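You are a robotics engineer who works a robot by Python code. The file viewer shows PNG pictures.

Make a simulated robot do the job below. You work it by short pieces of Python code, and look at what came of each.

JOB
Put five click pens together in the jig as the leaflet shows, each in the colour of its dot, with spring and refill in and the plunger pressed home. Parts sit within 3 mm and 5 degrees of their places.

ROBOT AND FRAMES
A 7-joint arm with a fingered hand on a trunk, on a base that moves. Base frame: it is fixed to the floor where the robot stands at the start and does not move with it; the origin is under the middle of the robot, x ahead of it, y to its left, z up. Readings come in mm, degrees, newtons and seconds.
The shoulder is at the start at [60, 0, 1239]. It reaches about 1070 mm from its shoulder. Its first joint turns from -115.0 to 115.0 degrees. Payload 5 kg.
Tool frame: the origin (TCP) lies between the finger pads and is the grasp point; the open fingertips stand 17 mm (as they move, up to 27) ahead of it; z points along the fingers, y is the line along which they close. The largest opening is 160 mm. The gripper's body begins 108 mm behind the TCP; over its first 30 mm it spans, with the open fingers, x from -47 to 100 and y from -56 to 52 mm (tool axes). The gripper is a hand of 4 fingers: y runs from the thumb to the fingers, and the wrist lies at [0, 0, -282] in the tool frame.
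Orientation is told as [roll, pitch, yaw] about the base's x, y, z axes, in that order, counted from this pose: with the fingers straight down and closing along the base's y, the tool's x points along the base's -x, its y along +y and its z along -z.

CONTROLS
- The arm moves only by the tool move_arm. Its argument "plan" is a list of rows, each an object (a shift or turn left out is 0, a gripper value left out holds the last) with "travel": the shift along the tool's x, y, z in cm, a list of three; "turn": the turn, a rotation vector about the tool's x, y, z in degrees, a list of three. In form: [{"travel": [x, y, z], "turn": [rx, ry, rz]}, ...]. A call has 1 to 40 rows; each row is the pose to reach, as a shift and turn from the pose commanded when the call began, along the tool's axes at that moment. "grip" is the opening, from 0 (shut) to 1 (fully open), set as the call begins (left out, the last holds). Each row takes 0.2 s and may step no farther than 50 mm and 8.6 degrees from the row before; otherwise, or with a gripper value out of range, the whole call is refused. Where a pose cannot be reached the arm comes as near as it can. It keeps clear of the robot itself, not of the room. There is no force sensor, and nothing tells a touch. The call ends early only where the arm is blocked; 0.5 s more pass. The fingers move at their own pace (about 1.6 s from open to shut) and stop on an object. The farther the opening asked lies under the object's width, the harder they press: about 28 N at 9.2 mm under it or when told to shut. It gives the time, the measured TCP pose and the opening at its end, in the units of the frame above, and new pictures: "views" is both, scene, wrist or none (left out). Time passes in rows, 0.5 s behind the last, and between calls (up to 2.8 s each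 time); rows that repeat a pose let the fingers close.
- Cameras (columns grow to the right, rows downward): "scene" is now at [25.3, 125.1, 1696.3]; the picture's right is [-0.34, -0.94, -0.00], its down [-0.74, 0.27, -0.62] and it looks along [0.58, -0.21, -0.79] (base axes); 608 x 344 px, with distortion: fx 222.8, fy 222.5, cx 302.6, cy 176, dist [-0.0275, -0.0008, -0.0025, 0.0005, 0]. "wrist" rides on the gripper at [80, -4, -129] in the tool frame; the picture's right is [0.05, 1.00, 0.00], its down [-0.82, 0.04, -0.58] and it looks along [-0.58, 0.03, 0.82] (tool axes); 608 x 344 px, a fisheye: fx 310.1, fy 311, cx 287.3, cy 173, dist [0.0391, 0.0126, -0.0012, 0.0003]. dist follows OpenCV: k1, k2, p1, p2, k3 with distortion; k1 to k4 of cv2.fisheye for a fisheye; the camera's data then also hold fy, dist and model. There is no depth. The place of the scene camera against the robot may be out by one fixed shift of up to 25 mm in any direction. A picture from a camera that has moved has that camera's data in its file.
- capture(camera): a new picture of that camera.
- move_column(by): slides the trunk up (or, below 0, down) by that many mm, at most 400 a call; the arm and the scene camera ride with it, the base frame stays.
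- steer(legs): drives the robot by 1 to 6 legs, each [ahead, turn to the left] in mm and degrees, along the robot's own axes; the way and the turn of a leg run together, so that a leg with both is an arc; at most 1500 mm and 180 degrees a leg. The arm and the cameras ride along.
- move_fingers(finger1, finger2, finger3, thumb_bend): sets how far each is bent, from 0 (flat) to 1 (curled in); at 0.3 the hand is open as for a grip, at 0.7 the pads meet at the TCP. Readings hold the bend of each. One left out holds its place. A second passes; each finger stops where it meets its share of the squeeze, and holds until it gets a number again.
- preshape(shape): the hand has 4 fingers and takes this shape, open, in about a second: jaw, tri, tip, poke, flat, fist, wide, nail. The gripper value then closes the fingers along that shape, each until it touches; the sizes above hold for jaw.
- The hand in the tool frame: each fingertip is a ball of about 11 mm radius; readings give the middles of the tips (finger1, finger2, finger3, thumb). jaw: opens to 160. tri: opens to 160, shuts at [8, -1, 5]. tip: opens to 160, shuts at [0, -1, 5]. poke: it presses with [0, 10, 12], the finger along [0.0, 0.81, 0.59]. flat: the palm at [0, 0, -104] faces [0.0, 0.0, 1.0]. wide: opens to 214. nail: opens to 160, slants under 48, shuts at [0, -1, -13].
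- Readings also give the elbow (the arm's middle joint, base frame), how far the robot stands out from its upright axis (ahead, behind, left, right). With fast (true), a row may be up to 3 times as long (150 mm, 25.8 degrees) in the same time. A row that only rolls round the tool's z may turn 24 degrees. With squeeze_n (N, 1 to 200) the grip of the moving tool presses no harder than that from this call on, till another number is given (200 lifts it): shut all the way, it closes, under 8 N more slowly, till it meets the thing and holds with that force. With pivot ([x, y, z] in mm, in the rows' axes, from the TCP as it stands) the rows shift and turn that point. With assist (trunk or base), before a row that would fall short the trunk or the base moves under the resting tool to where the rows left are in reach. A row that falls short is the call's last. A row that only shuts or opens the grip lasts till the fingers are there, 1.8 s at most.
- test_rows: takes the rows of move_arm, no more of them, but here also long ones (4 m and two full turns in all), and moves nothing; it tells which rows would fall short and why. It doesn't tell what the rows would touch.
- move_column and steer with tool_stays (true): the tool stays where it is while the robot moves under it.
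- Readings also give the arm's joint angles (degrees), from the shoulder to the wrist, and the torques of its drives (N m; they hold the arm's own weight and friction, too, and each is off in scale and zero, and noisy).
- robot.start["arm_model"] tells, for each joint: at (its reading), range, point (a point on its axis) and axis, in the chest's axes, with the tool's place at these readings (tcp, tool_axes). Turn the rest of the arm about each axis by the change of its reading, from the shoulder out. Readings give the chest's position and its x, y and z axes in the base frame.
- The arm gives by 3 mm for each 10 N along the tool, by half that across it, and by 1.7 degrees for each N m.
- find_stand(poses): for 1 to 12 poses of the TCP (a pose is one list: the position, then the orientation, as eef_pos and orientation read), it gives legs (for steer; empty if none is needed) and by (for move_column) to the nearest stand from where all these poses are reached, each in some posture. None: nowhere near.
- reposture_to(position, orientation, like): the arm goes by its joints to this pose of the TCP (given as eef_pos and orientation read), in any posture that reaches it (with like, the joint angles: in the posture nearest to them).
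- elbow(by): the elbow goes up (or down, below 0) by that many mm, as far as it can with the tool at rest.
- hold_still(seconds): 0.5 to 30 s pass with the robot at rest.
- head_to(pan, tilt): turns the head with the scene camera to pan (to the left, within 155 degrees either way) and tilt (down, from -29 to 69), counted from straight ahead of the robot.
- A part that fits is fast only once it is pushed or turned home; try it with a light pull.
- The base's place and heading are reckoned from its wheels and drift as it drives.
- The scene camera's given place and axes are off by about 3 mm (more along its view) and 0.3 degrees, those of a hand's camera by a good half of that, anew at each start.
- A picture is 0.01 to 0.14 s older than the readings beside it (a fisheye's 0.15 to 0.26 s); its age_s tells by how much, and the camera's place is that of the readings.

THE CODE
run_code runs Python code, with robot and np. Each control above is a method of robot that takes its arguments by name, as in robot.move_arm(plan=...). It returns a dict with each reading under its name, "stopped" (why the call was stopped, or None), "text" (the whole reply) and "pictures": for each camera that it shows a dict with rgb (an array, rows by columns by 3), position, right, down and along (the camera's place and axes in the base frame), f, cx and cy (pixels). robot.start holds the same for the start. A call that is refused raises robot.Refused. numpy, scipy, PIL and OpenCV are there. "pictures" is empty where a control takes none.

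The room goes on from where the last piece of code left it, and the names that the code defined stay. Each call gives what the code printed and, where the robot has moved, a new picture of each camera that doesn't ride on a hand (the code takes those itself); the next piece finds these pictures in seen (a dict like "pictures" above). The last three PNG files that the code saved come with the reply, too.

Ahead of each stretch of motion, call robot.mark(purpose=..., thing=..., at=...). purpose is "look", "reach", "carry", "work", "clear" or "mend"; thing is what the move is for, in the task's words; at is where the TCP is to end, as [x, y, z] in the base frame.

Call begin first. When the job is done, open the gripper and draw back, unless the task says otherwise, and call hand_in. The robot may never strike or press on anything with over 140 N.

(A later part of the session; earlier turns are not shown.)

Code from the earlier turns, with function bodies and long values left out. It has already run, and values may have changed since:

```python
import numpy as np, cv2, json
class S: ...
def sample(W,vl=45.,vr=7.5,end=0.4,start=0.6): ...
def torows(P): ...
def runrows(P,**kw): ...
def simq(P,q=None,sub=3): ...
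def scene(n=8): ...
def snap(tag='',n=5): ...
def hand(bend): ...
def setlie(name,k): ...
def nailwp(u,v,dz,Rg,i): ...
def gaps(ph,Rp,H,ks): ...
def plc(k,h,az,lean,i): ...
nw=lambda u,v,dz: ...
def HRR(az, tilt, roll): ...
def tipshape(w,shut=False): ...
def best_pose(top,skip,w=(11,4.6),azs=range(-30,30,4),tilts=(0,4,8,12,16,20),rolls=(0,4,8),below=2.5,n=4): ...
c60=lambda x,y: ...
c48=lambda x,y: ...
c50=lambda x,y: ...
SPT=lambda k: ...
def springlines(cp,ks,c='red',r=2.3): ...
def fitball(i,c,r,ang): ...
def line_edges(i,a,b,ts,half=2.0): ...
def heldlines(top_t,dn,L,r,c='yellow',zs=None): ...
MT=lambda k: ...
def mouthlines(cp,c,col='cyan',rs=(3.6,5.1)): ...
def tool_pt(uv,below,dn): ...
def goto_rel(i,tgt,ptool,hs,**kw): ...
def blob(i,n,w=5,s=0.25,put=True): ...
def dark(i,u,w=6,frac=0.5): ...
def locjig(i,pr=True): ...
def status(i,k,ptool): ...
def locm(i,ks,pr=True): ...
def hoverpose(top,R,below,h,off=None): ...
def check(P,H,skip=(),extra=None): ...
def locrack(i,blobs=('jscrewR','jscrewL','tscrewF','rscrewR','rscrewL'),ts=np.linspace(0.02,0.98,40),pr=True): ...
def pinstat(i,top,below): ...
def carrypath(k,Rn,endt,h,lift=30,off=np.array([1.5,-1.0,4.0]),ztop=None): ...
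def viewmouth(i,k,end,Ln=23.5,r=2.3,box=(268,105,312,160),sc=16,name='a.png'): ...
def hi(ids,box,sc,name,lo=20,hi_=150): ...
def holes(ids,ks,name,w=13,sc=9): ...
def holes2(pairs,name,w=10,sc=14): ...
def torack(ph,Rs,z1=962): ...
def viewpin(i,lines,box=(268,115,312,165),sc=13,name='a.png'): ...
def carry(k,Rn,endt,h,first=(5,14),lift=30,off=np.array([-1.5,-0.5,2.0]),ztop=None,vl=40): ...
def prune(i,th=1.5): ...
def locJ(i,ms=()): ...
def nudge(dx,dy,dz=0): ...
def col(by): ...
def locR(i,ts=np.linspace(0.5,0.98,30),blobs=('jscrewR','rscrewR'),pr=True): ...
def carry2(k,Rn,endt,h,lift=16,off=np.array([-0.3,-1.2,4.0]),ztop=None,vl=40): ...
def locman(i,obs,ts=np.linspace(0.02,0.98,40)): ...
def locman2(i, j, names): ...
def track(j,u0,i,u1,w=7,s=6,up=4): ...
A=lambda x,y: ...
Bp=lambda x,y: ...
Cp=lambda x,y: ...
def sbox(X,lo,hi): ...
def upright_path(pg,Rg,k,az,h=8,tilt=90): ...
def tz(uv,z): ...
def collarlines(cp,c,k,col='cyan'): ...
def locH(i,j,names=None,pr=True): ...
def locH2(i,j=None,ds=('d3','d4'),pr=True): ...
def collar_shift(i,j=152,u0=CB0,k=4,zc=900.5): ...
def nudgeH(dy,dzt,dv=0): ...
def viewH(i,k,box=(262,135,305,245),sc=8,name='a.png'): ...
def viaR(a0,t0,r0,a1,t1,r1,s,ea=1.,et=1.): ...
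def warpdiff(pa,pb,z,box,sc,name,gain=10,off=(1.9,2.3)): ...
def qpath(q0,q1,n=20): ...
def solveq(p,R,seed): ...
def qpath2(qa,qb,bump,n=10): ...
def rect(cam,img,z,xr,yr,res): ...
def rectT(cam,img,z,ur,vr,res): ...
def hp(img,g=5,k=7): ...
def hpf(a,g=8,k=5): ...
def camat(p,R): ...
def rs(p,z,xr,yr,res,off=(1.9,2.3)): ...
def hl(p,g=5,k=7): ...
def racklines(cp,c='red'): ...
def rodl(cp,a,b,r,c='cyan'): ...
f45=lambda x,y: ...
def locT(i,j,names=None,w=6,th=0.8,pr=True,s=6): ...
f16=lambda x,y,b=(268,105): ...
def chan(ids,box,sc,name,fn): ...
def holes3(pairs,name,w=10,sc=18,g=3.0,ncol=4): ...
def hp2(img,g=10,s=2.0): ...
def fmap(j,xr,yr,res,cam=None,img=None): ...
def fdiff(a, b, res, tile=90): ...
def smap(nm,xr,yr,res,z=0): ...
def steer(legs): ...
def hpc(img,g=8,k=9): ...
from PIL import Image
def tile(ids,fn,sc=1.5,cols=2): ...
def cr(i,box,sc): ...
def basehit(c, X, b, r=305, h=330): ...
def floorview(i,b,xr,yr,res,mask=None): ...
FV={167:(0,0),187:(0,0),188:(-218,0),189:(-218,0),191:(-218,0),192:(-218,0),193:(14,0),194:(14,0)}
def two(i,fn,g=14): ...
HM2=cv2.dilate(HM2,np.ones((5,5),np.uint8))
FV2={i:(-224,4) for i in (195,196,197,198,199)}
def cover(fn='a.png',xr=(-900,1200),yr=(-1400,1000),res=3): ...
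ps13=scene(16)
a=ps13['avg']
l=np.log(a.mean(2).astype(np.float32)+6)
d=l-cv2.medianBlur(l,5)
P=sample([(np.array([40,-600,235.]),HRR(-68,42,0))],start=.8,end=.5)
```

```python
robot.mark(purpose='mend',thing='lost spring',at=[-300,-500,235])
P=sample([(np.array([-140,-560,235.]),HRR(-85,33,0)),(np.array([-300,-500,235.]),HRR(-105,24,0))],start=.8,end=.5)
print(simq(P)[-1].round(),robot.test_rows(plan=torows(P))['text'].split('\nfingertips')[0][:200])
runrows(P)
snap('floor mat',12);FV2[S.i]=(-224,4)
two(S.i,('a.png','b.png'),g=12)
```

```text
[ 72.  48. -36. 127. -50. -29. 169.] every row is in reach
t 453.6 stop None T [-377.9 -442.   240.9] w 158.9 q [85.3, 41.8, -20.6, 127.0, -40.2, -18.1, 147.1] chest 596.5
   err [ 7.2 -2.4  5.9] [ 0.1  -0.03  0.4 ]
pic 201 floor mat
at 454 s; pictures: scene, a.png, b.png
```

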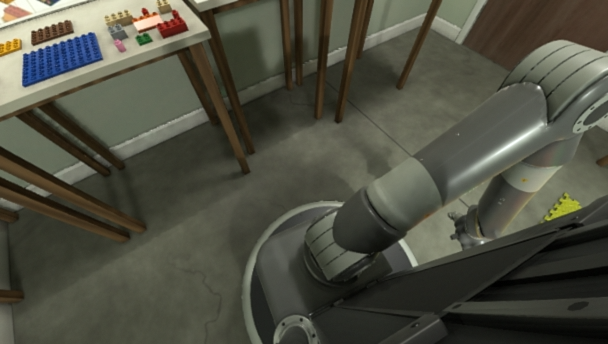

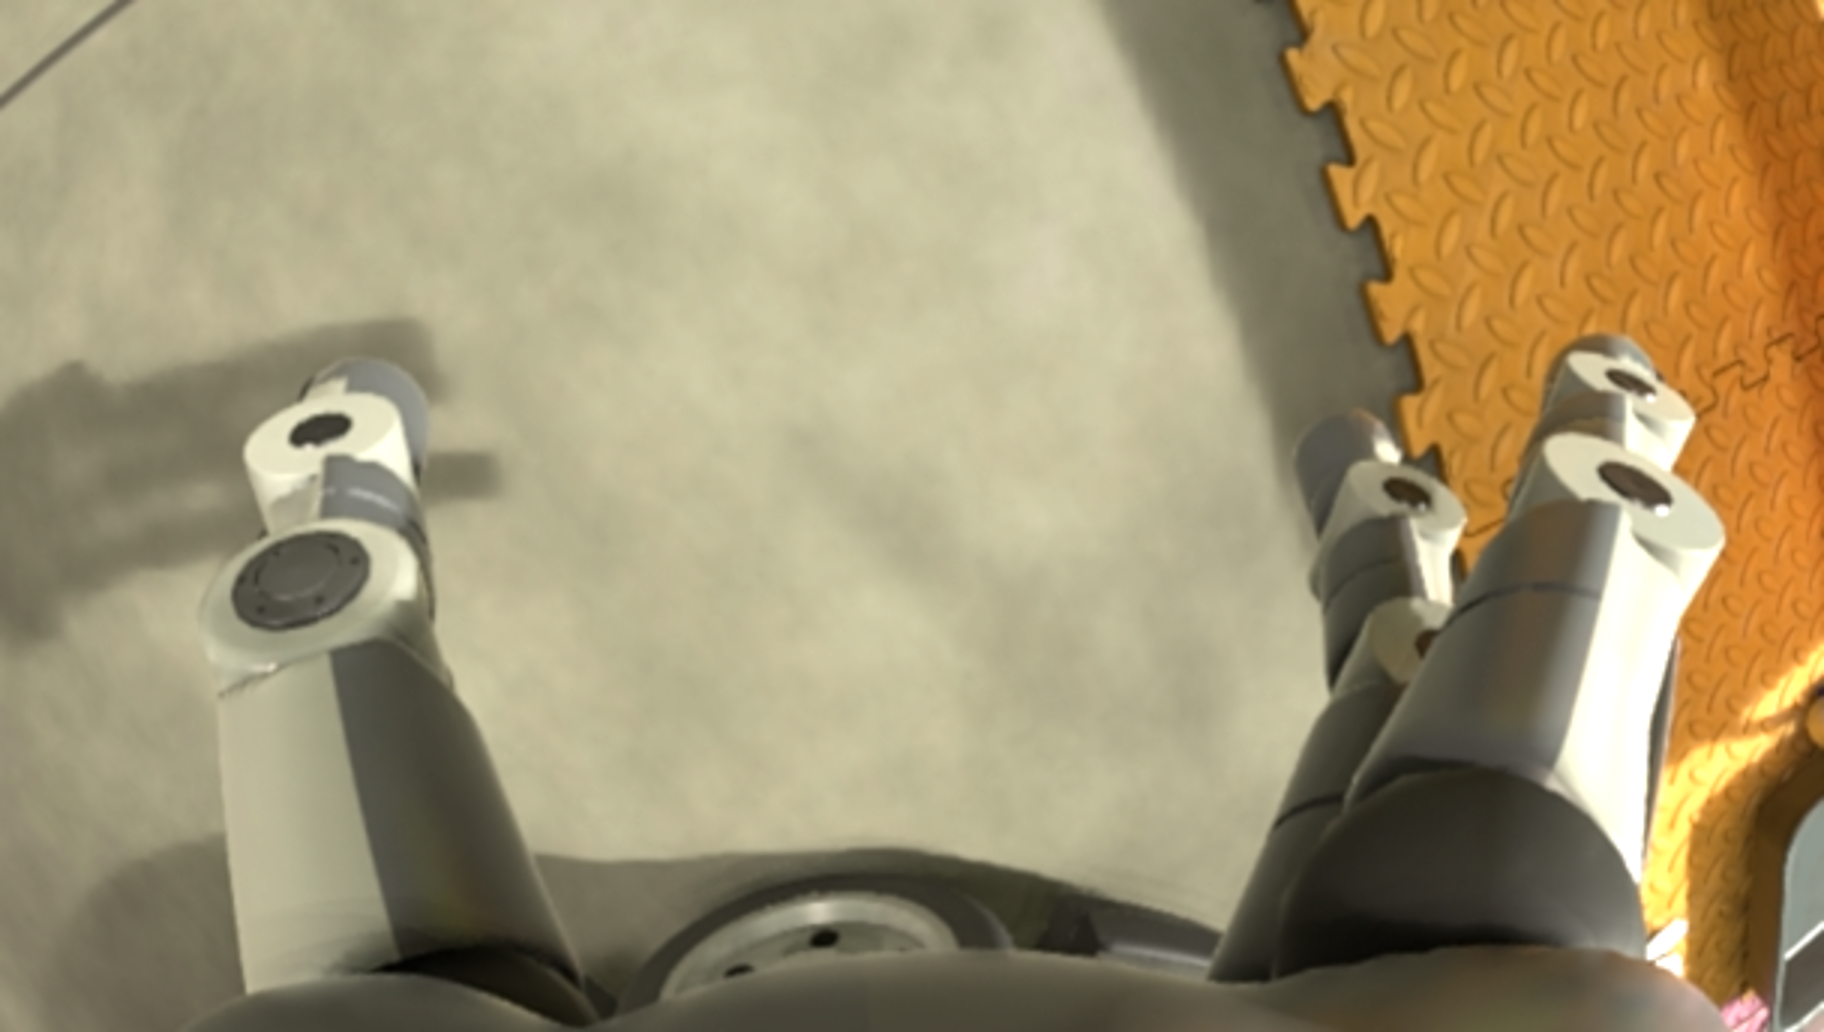

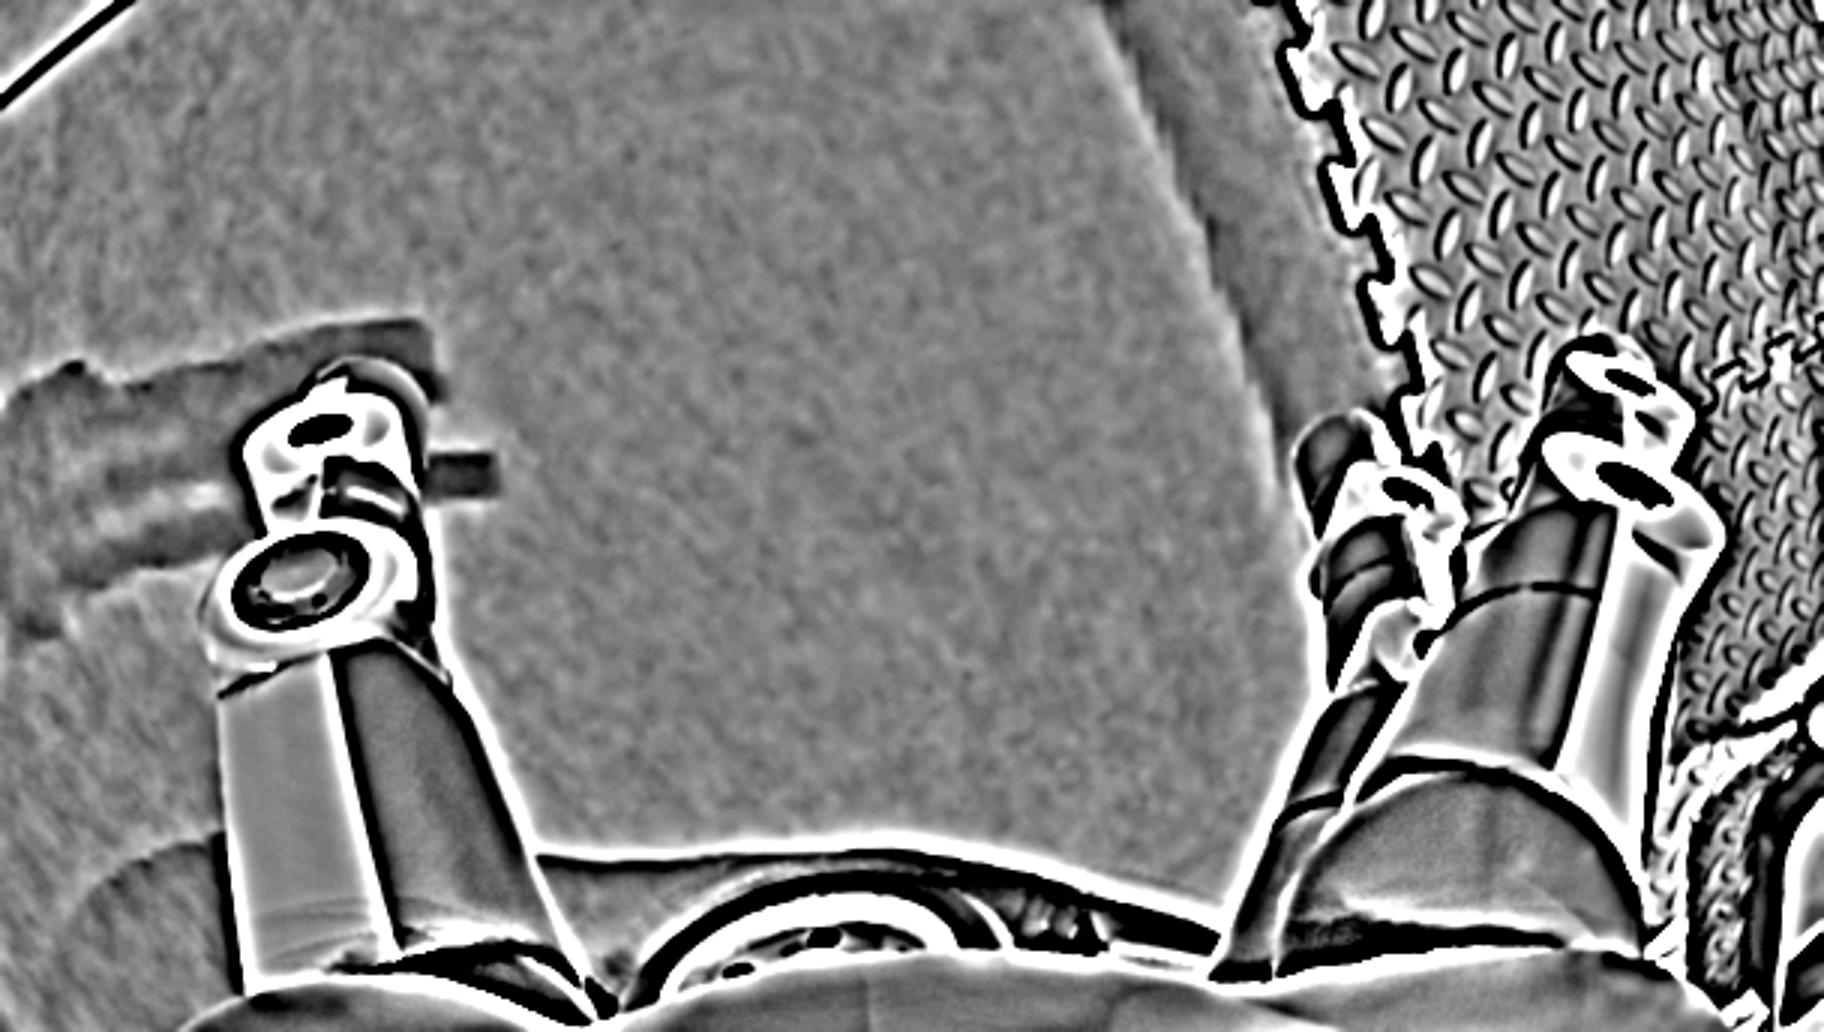

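```python
robot.mark(purpose='look',thing='room beside the base',at=list(np.round(S.p)))
r=robot.head_to(pan=85,tilt=55);S.last=r
ps14=scene(12)
Image.fromarray(ps14['rgb']).resize((1824,1032),Image.LANCZOS).save('a.png')
q=dict(ps14);q['cx']-=1.9;q['cy']-=2.3
m=np.clip(rect(q,q['avg'],0,(-1200,1000),(-300,1700),2.5),0,255).astype(np.uint8).copy()
for x in range(-1200,1001,200): cv2.putText(m,str(x),(0,int((1000-x)/2.5)),0,.45,(255,255,0))
for y in range(-200,1701,200): cv2.putText(m,str(y),(int((1700-y)/2.5)-12,12),0,.4,(255,255,0))
cv2.circle(m,(int((1700-480)/2.5),int((1000+224)/2.5)),int(345/2.5),(255,0,0))
Image.fromarray(m).save('b.png');print(r['stands out'])
```

```text
[302.0, 302.0, 345.0, 548.0]
at 456 s; pictures: scene, a.png, b.png
```

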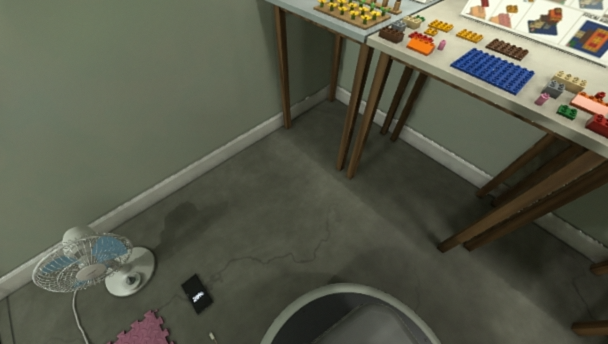

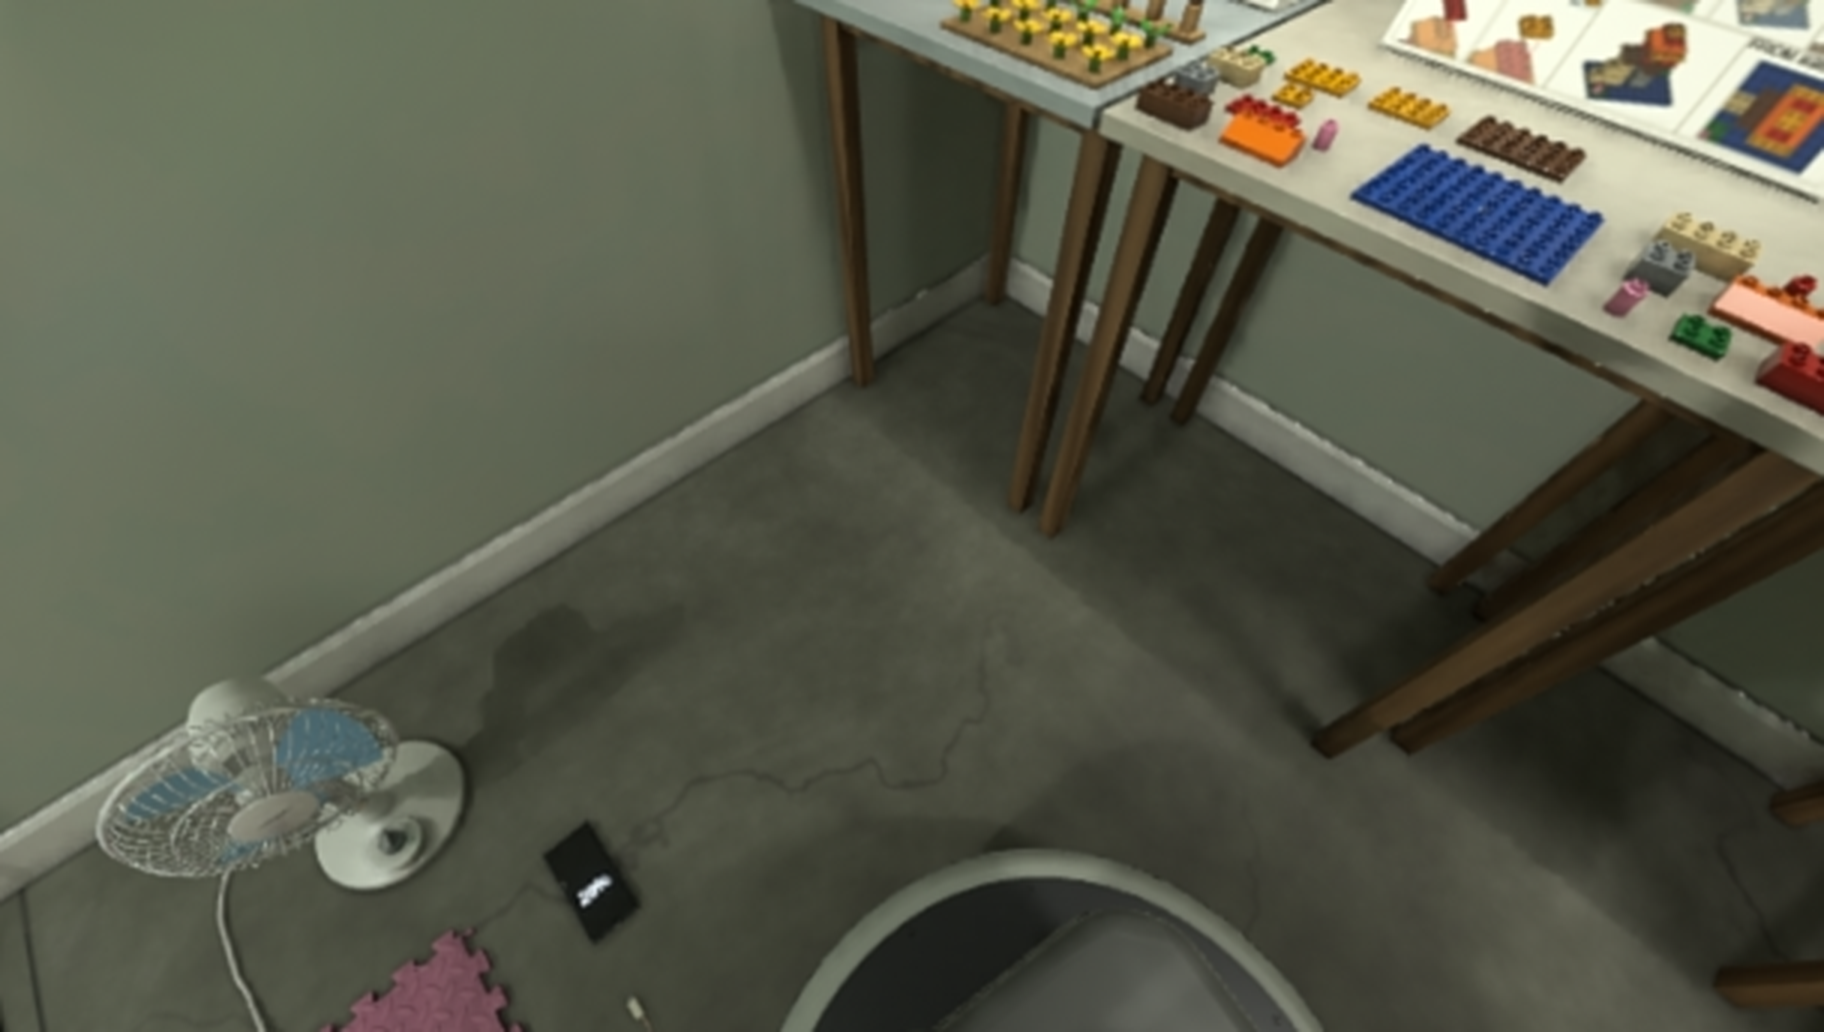

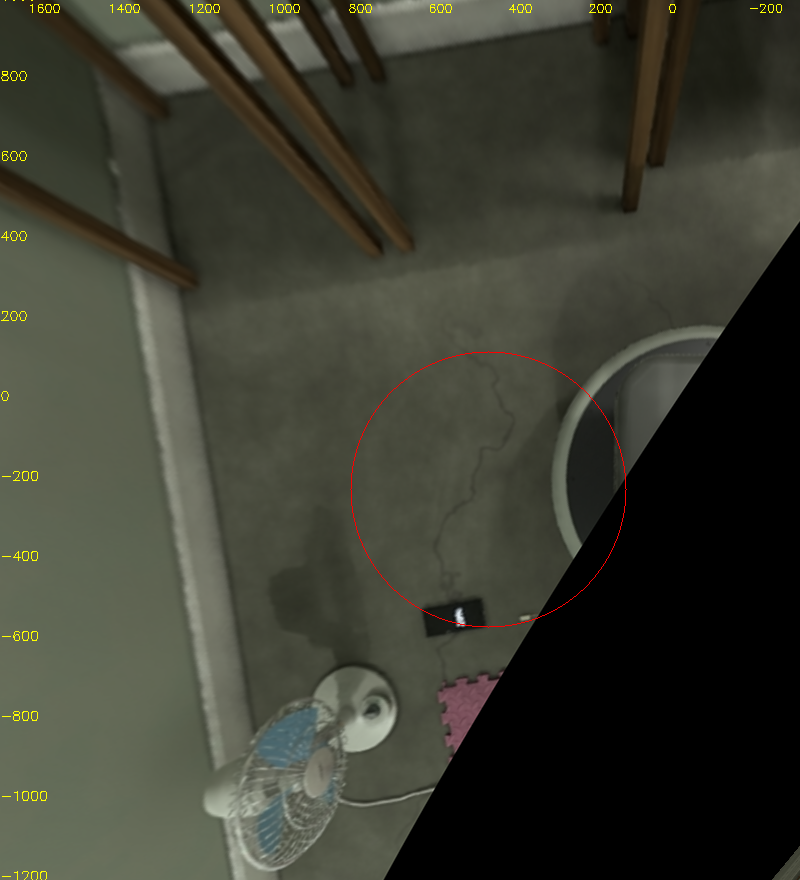

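```python
robot.mark(purpose='mend',thing='lost spring',at=[-130,-250,235])
steer([[170,0]])
p_=S.p.copy();R_=S.R.copy();e0=np.array(S.last['eef_pos'])
r=robot.steer(legs=[[0,-90]],tool_stays=True);S.last=r;print(r['stopped'],r['robot x, y, heading'],r['eef_pos'],e0,r['joint angles'],r['stands out'])
S.p=p_+(np.array(r['eef_pos'])-e0)
```

```text
t 457.0 stop None T [-210.4 -473.   238.5] w 158.9 q [85.1, 41.9, -20.8, 127.0, -40.0, -18.1, 147.0] chest 596.9
   err [3.6 2.1 3.5] [0.12 0.06 0.36]
None [-50.7  -0.6   0. ]
None [-51.9, -1.8, -90.8] [-129.7, -503.4, 240.2] [-121.6 -505.6  238.5] [-8.1, 37.7, -15.3, 138.3, -7.6, -21.9, 121.2] [548.0, 302.0, 345.0, 345.0]
at 470 s; pictures: scene
```

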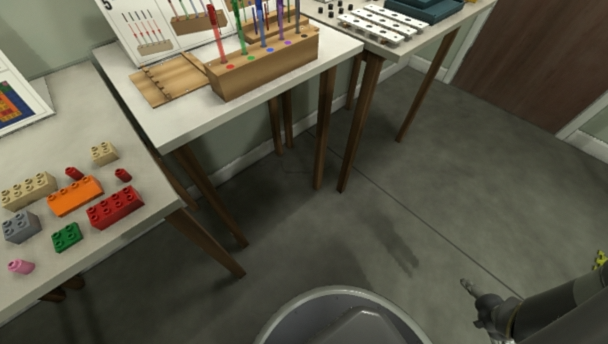

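```python
ps15=scene(16)
robot.mark(purpose='mend',thing='lost spring',at=[-100,-250,235])
steer([[-260,6]])
snap('under base 1',12);FV2[S.i]=tuple(S.last['robot x, y, heading'][:2])
two(S.i,('a.png','b.png'),g=12)
```

```text
t 471.9 stop None T [-126.6 -223.1  238.7] w 158.9 q [-8.2, 37.8, -15.4, 138.3, -7.5, -22.0, 121.2] chest 598.0
   err [13.2  3.2  2. ] [ 0.1  -0.02 -0.3 ]
None [-67.6 261.6 -84.9]
pic 202 under base 1
at 472 s; pictures: scene, a.png, b.png
```

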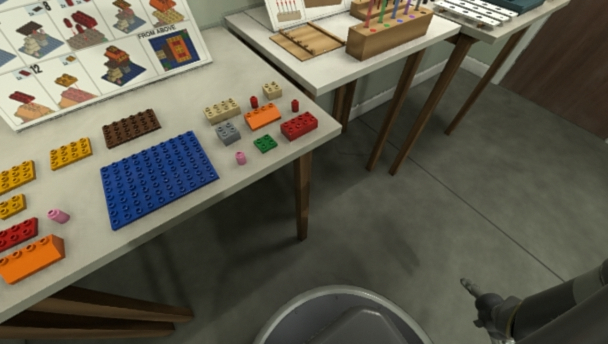

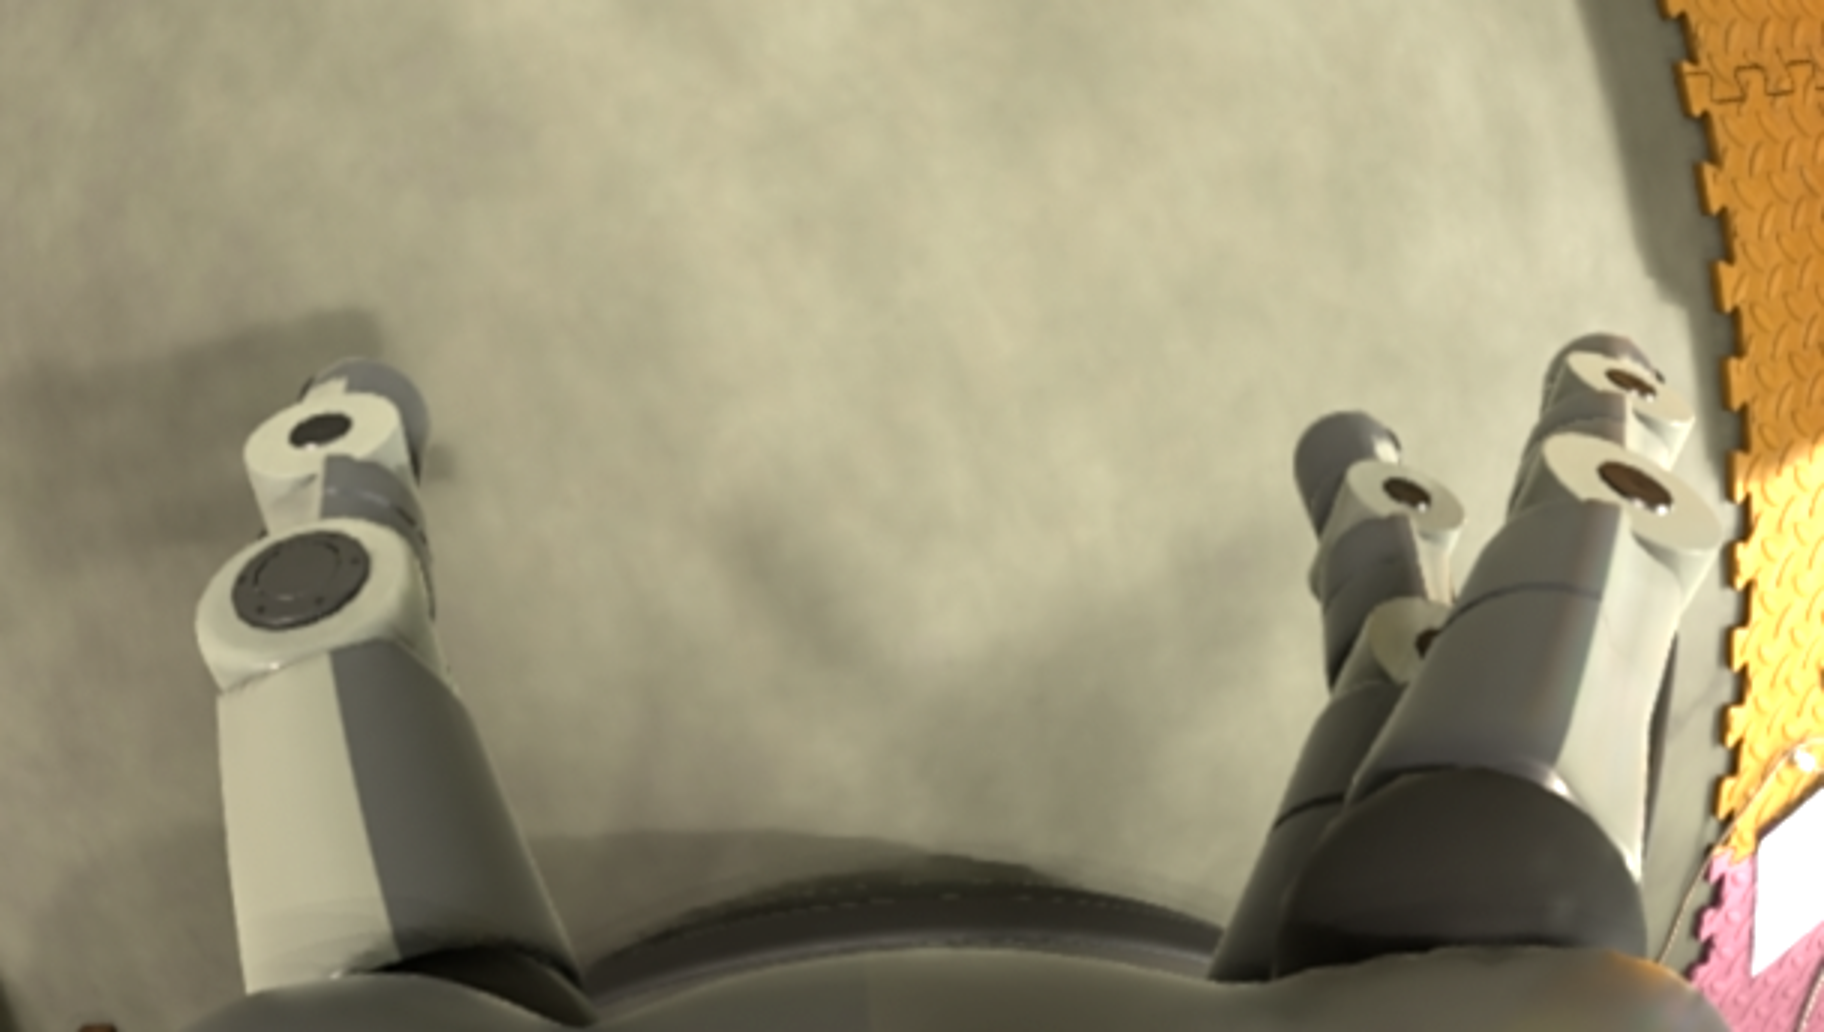

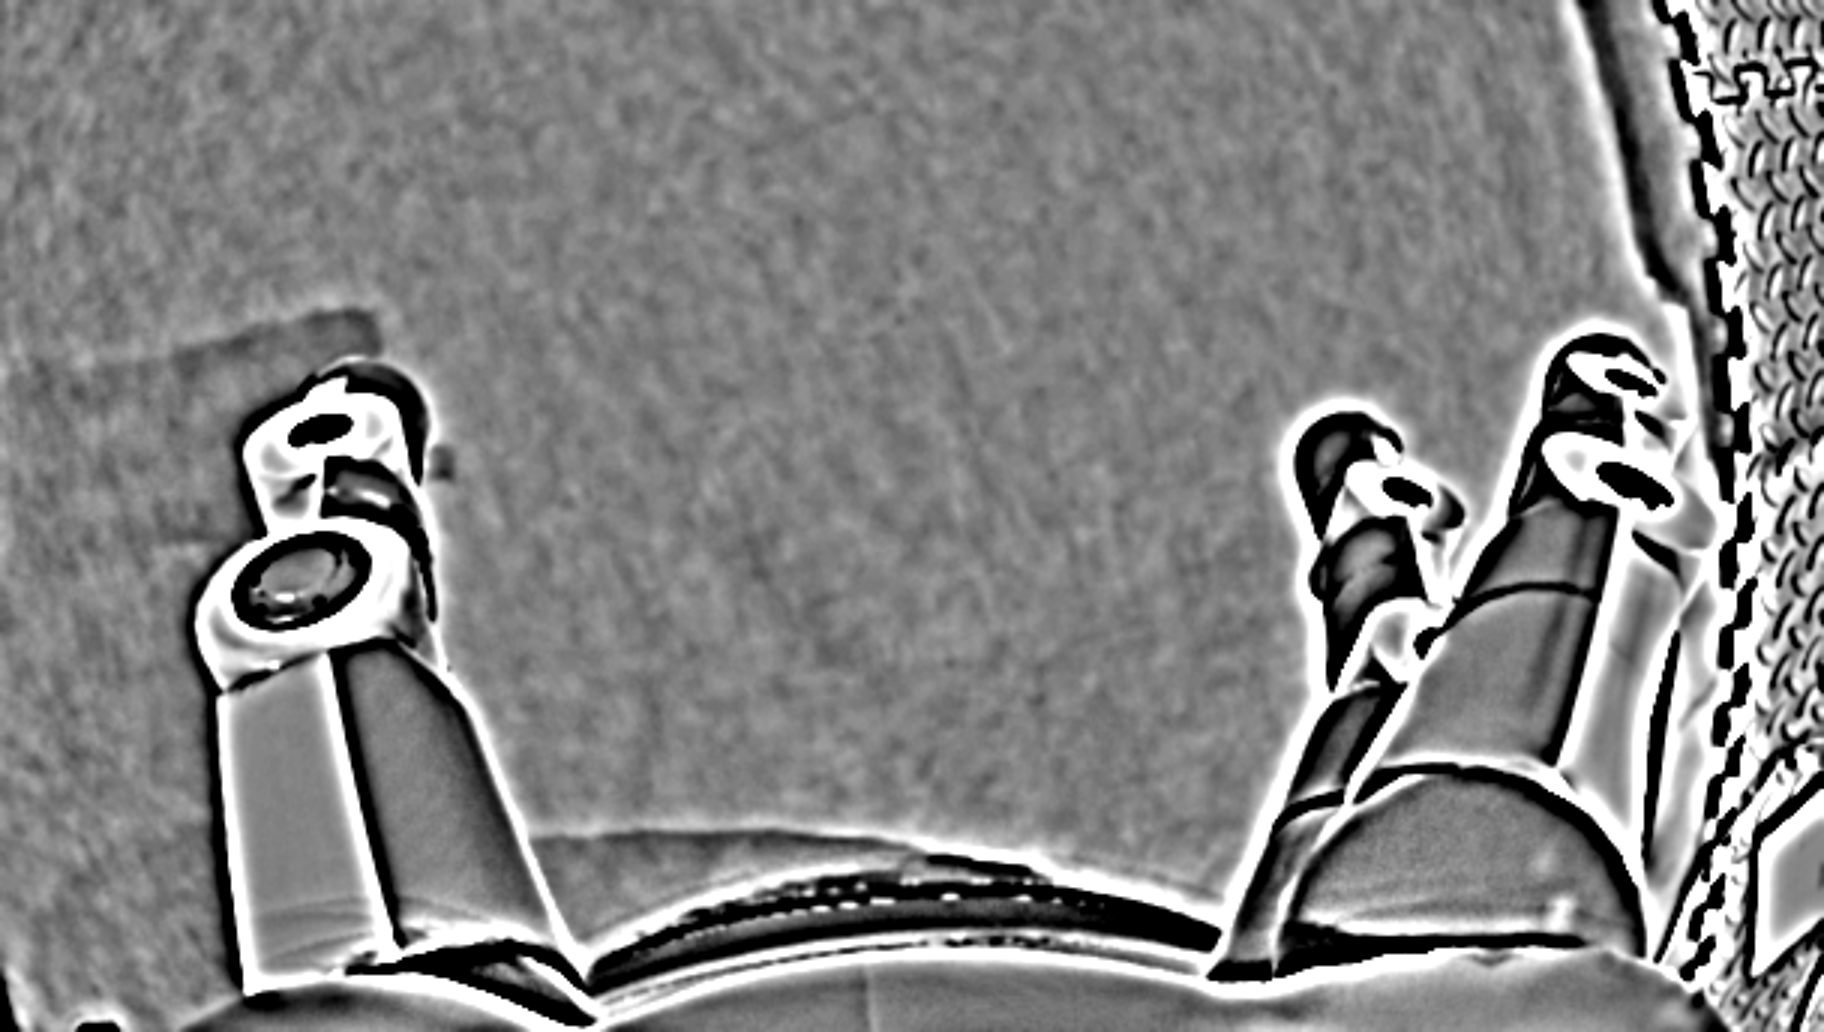

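```python
ps16=scene(16)
robot.mark(purpose='mend',thing='lost spring',at=[-90,-10,235])
steer([[-240,4]])
snap('under base 2',12);FV2[S.i]=tuple(S.last['robot x, y, heading'][:2])
two(S.i,('a.png','b.png'),g=12)
ps17=scene(16)
Image.fromarray(ps16['rgb']).resize((1824,1032),Image.BICUBIC).save('c.png')
```

```text
t 473.6 stop None T [-81.8   9.1 238.1] w 158.9 q [-8.2, 37.8, -15.4, 138.3, -7.5, -22.0, 121.2] chest 598.7
   err [5.9 0.7 1.4] [ 0.2  -0.02 -0.3 ]
None [-89.6 501.4 -81.3]
pic 203 under base 2
at 474 s; pictures: scene, a.png, b.png, c.png
```

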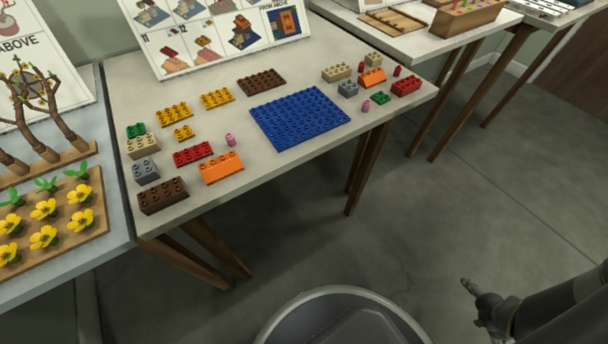

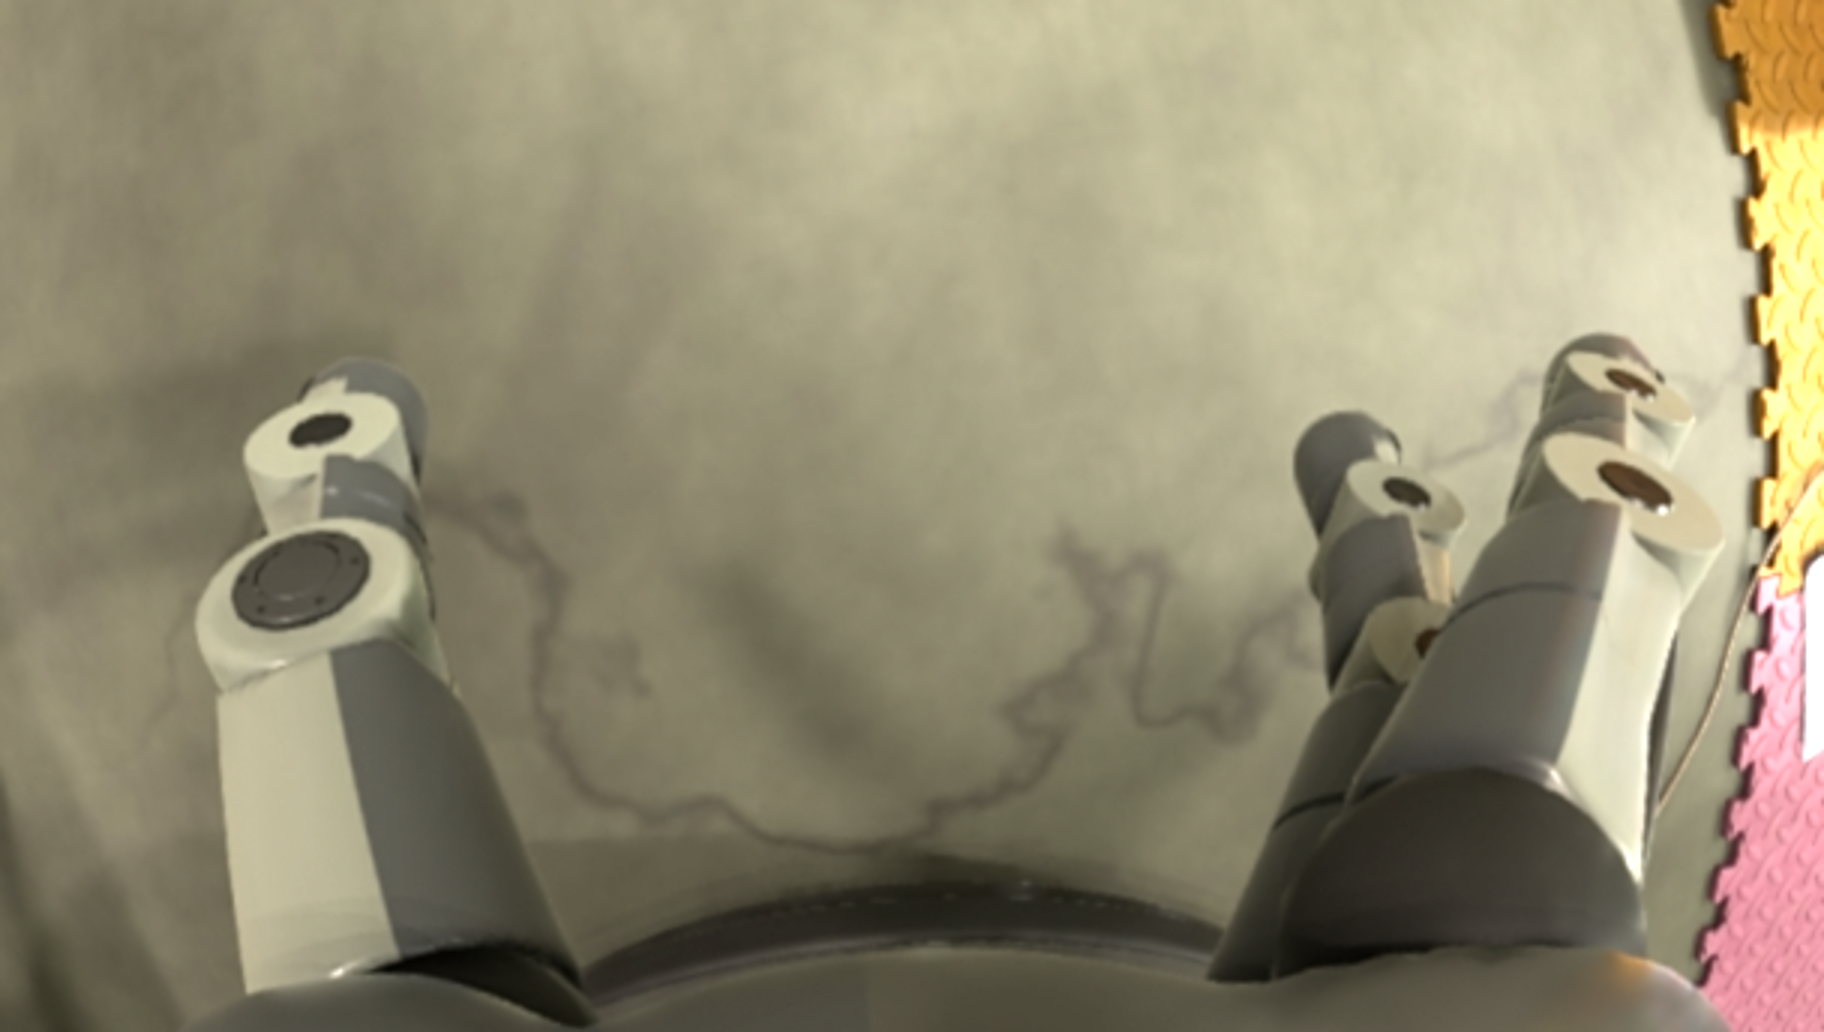

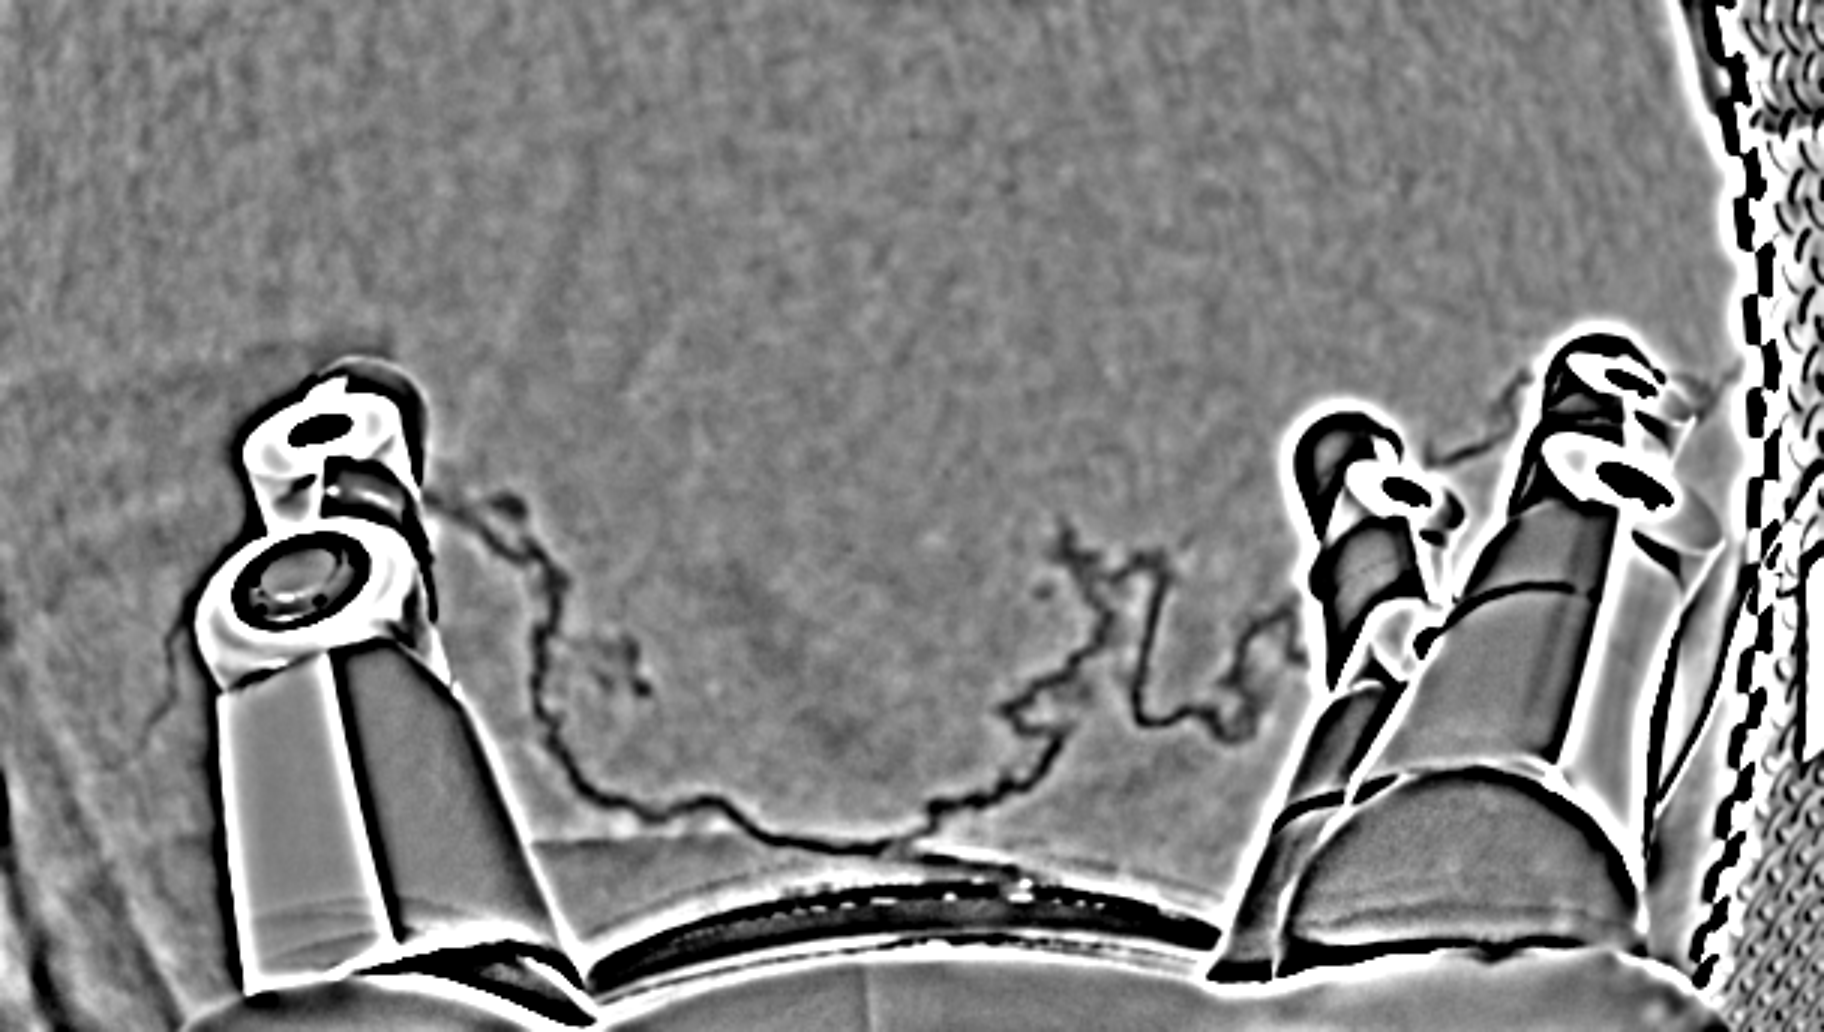

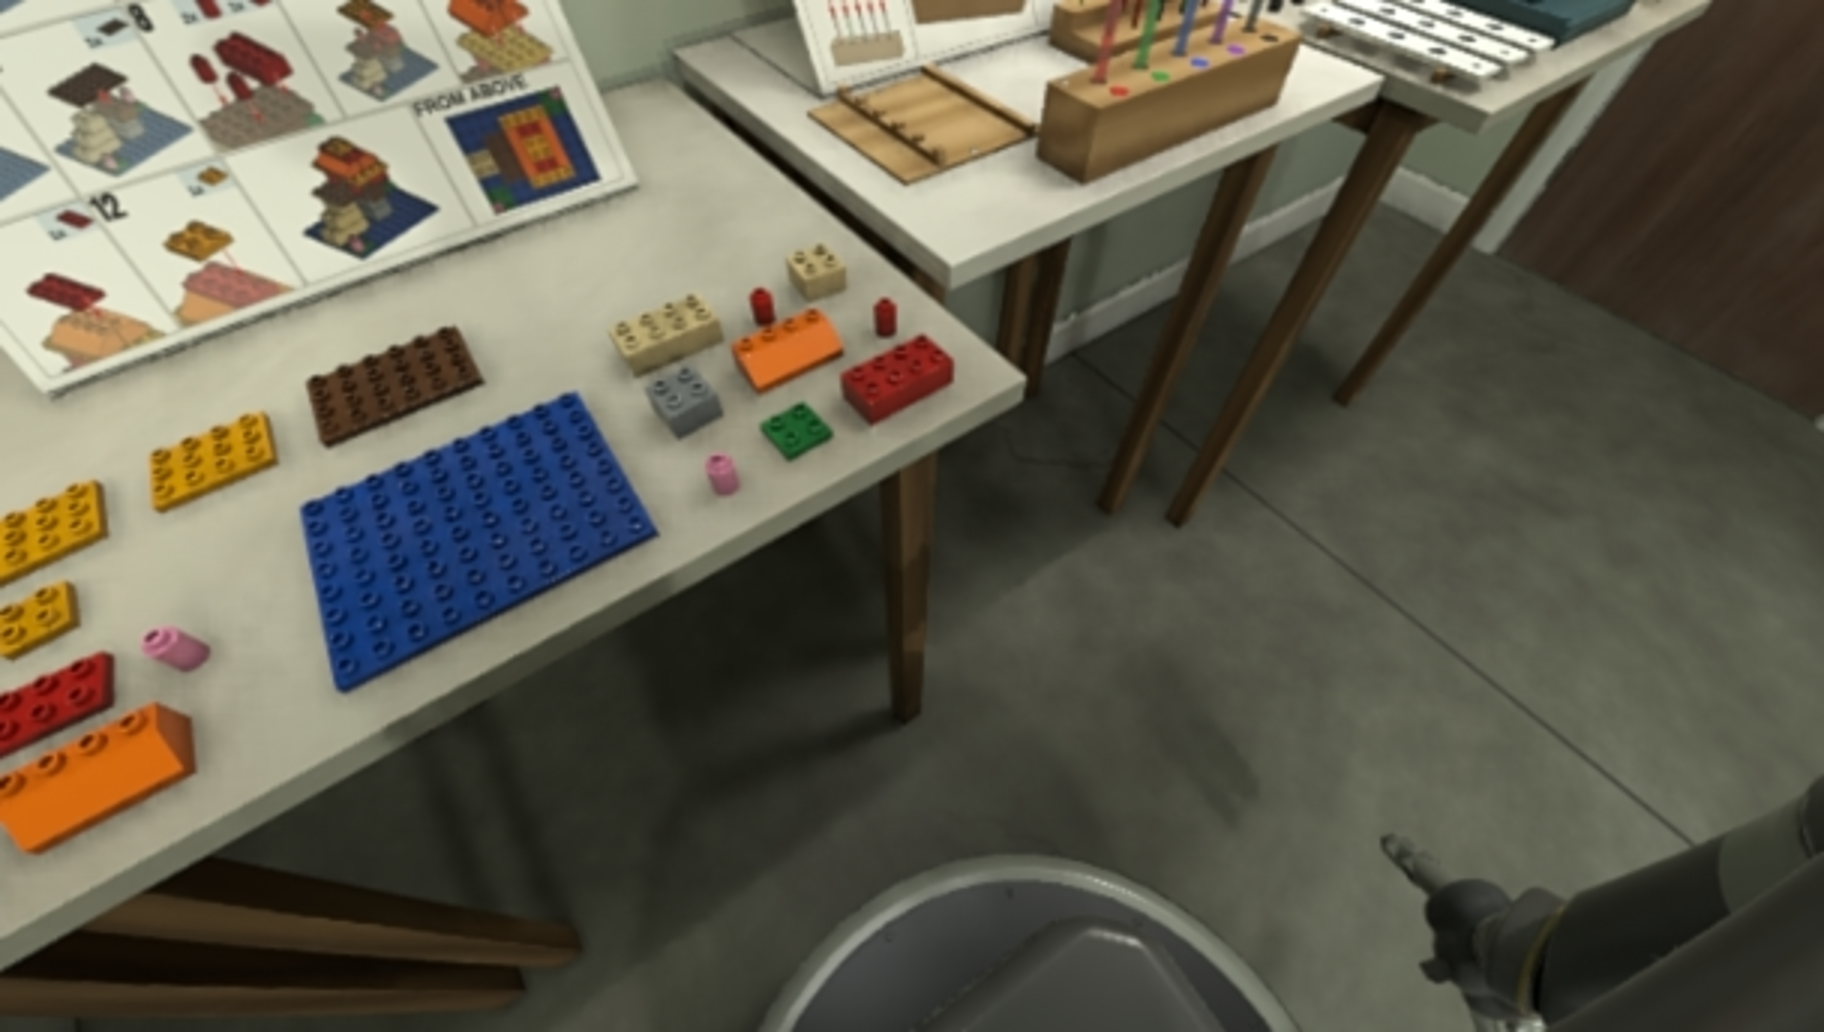

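```python
def shp(q,g=10):
    l=np.log(q['avg'].mean(2).astype(np.float32)+6);d=l-cv2.medianBlur(l,5);return np.clip(128+d*128*g,0,255).astype(np.uint8)
def sv(q,box,sc,g=8):
    a=Image.fromarray(q['rgb']).crop(box).resize(((box[2]-box[0])*sc,(box[3]-box[1])*sc),Image.BICUBIC)
    b=Image.fromarray(shp(q,g)).crop(box).resize(a.size,Image.BICUBIC).convert('RGB')
    W=Image.new('RGB',(a.width,a.height*2));W.paste(a,(0,0));W.paste(b,(0,a.height));return W
sv(ps15,(80,0,470,150),5).save('a.png')
sv(ps16,(0,0,460,200),4).save('b.png')
sv(ps17,(0,0,460,260),3).save('c.png')
print(ps15['position'],ps16['position'],ps17['position'])
```

```text
[ 177.5    8.6 1049.7] [ 165.   297.9 1049.7] [ 134.9  549.2 1049.7]
at 474 s; pictures: a.png, b.png, c.png
```

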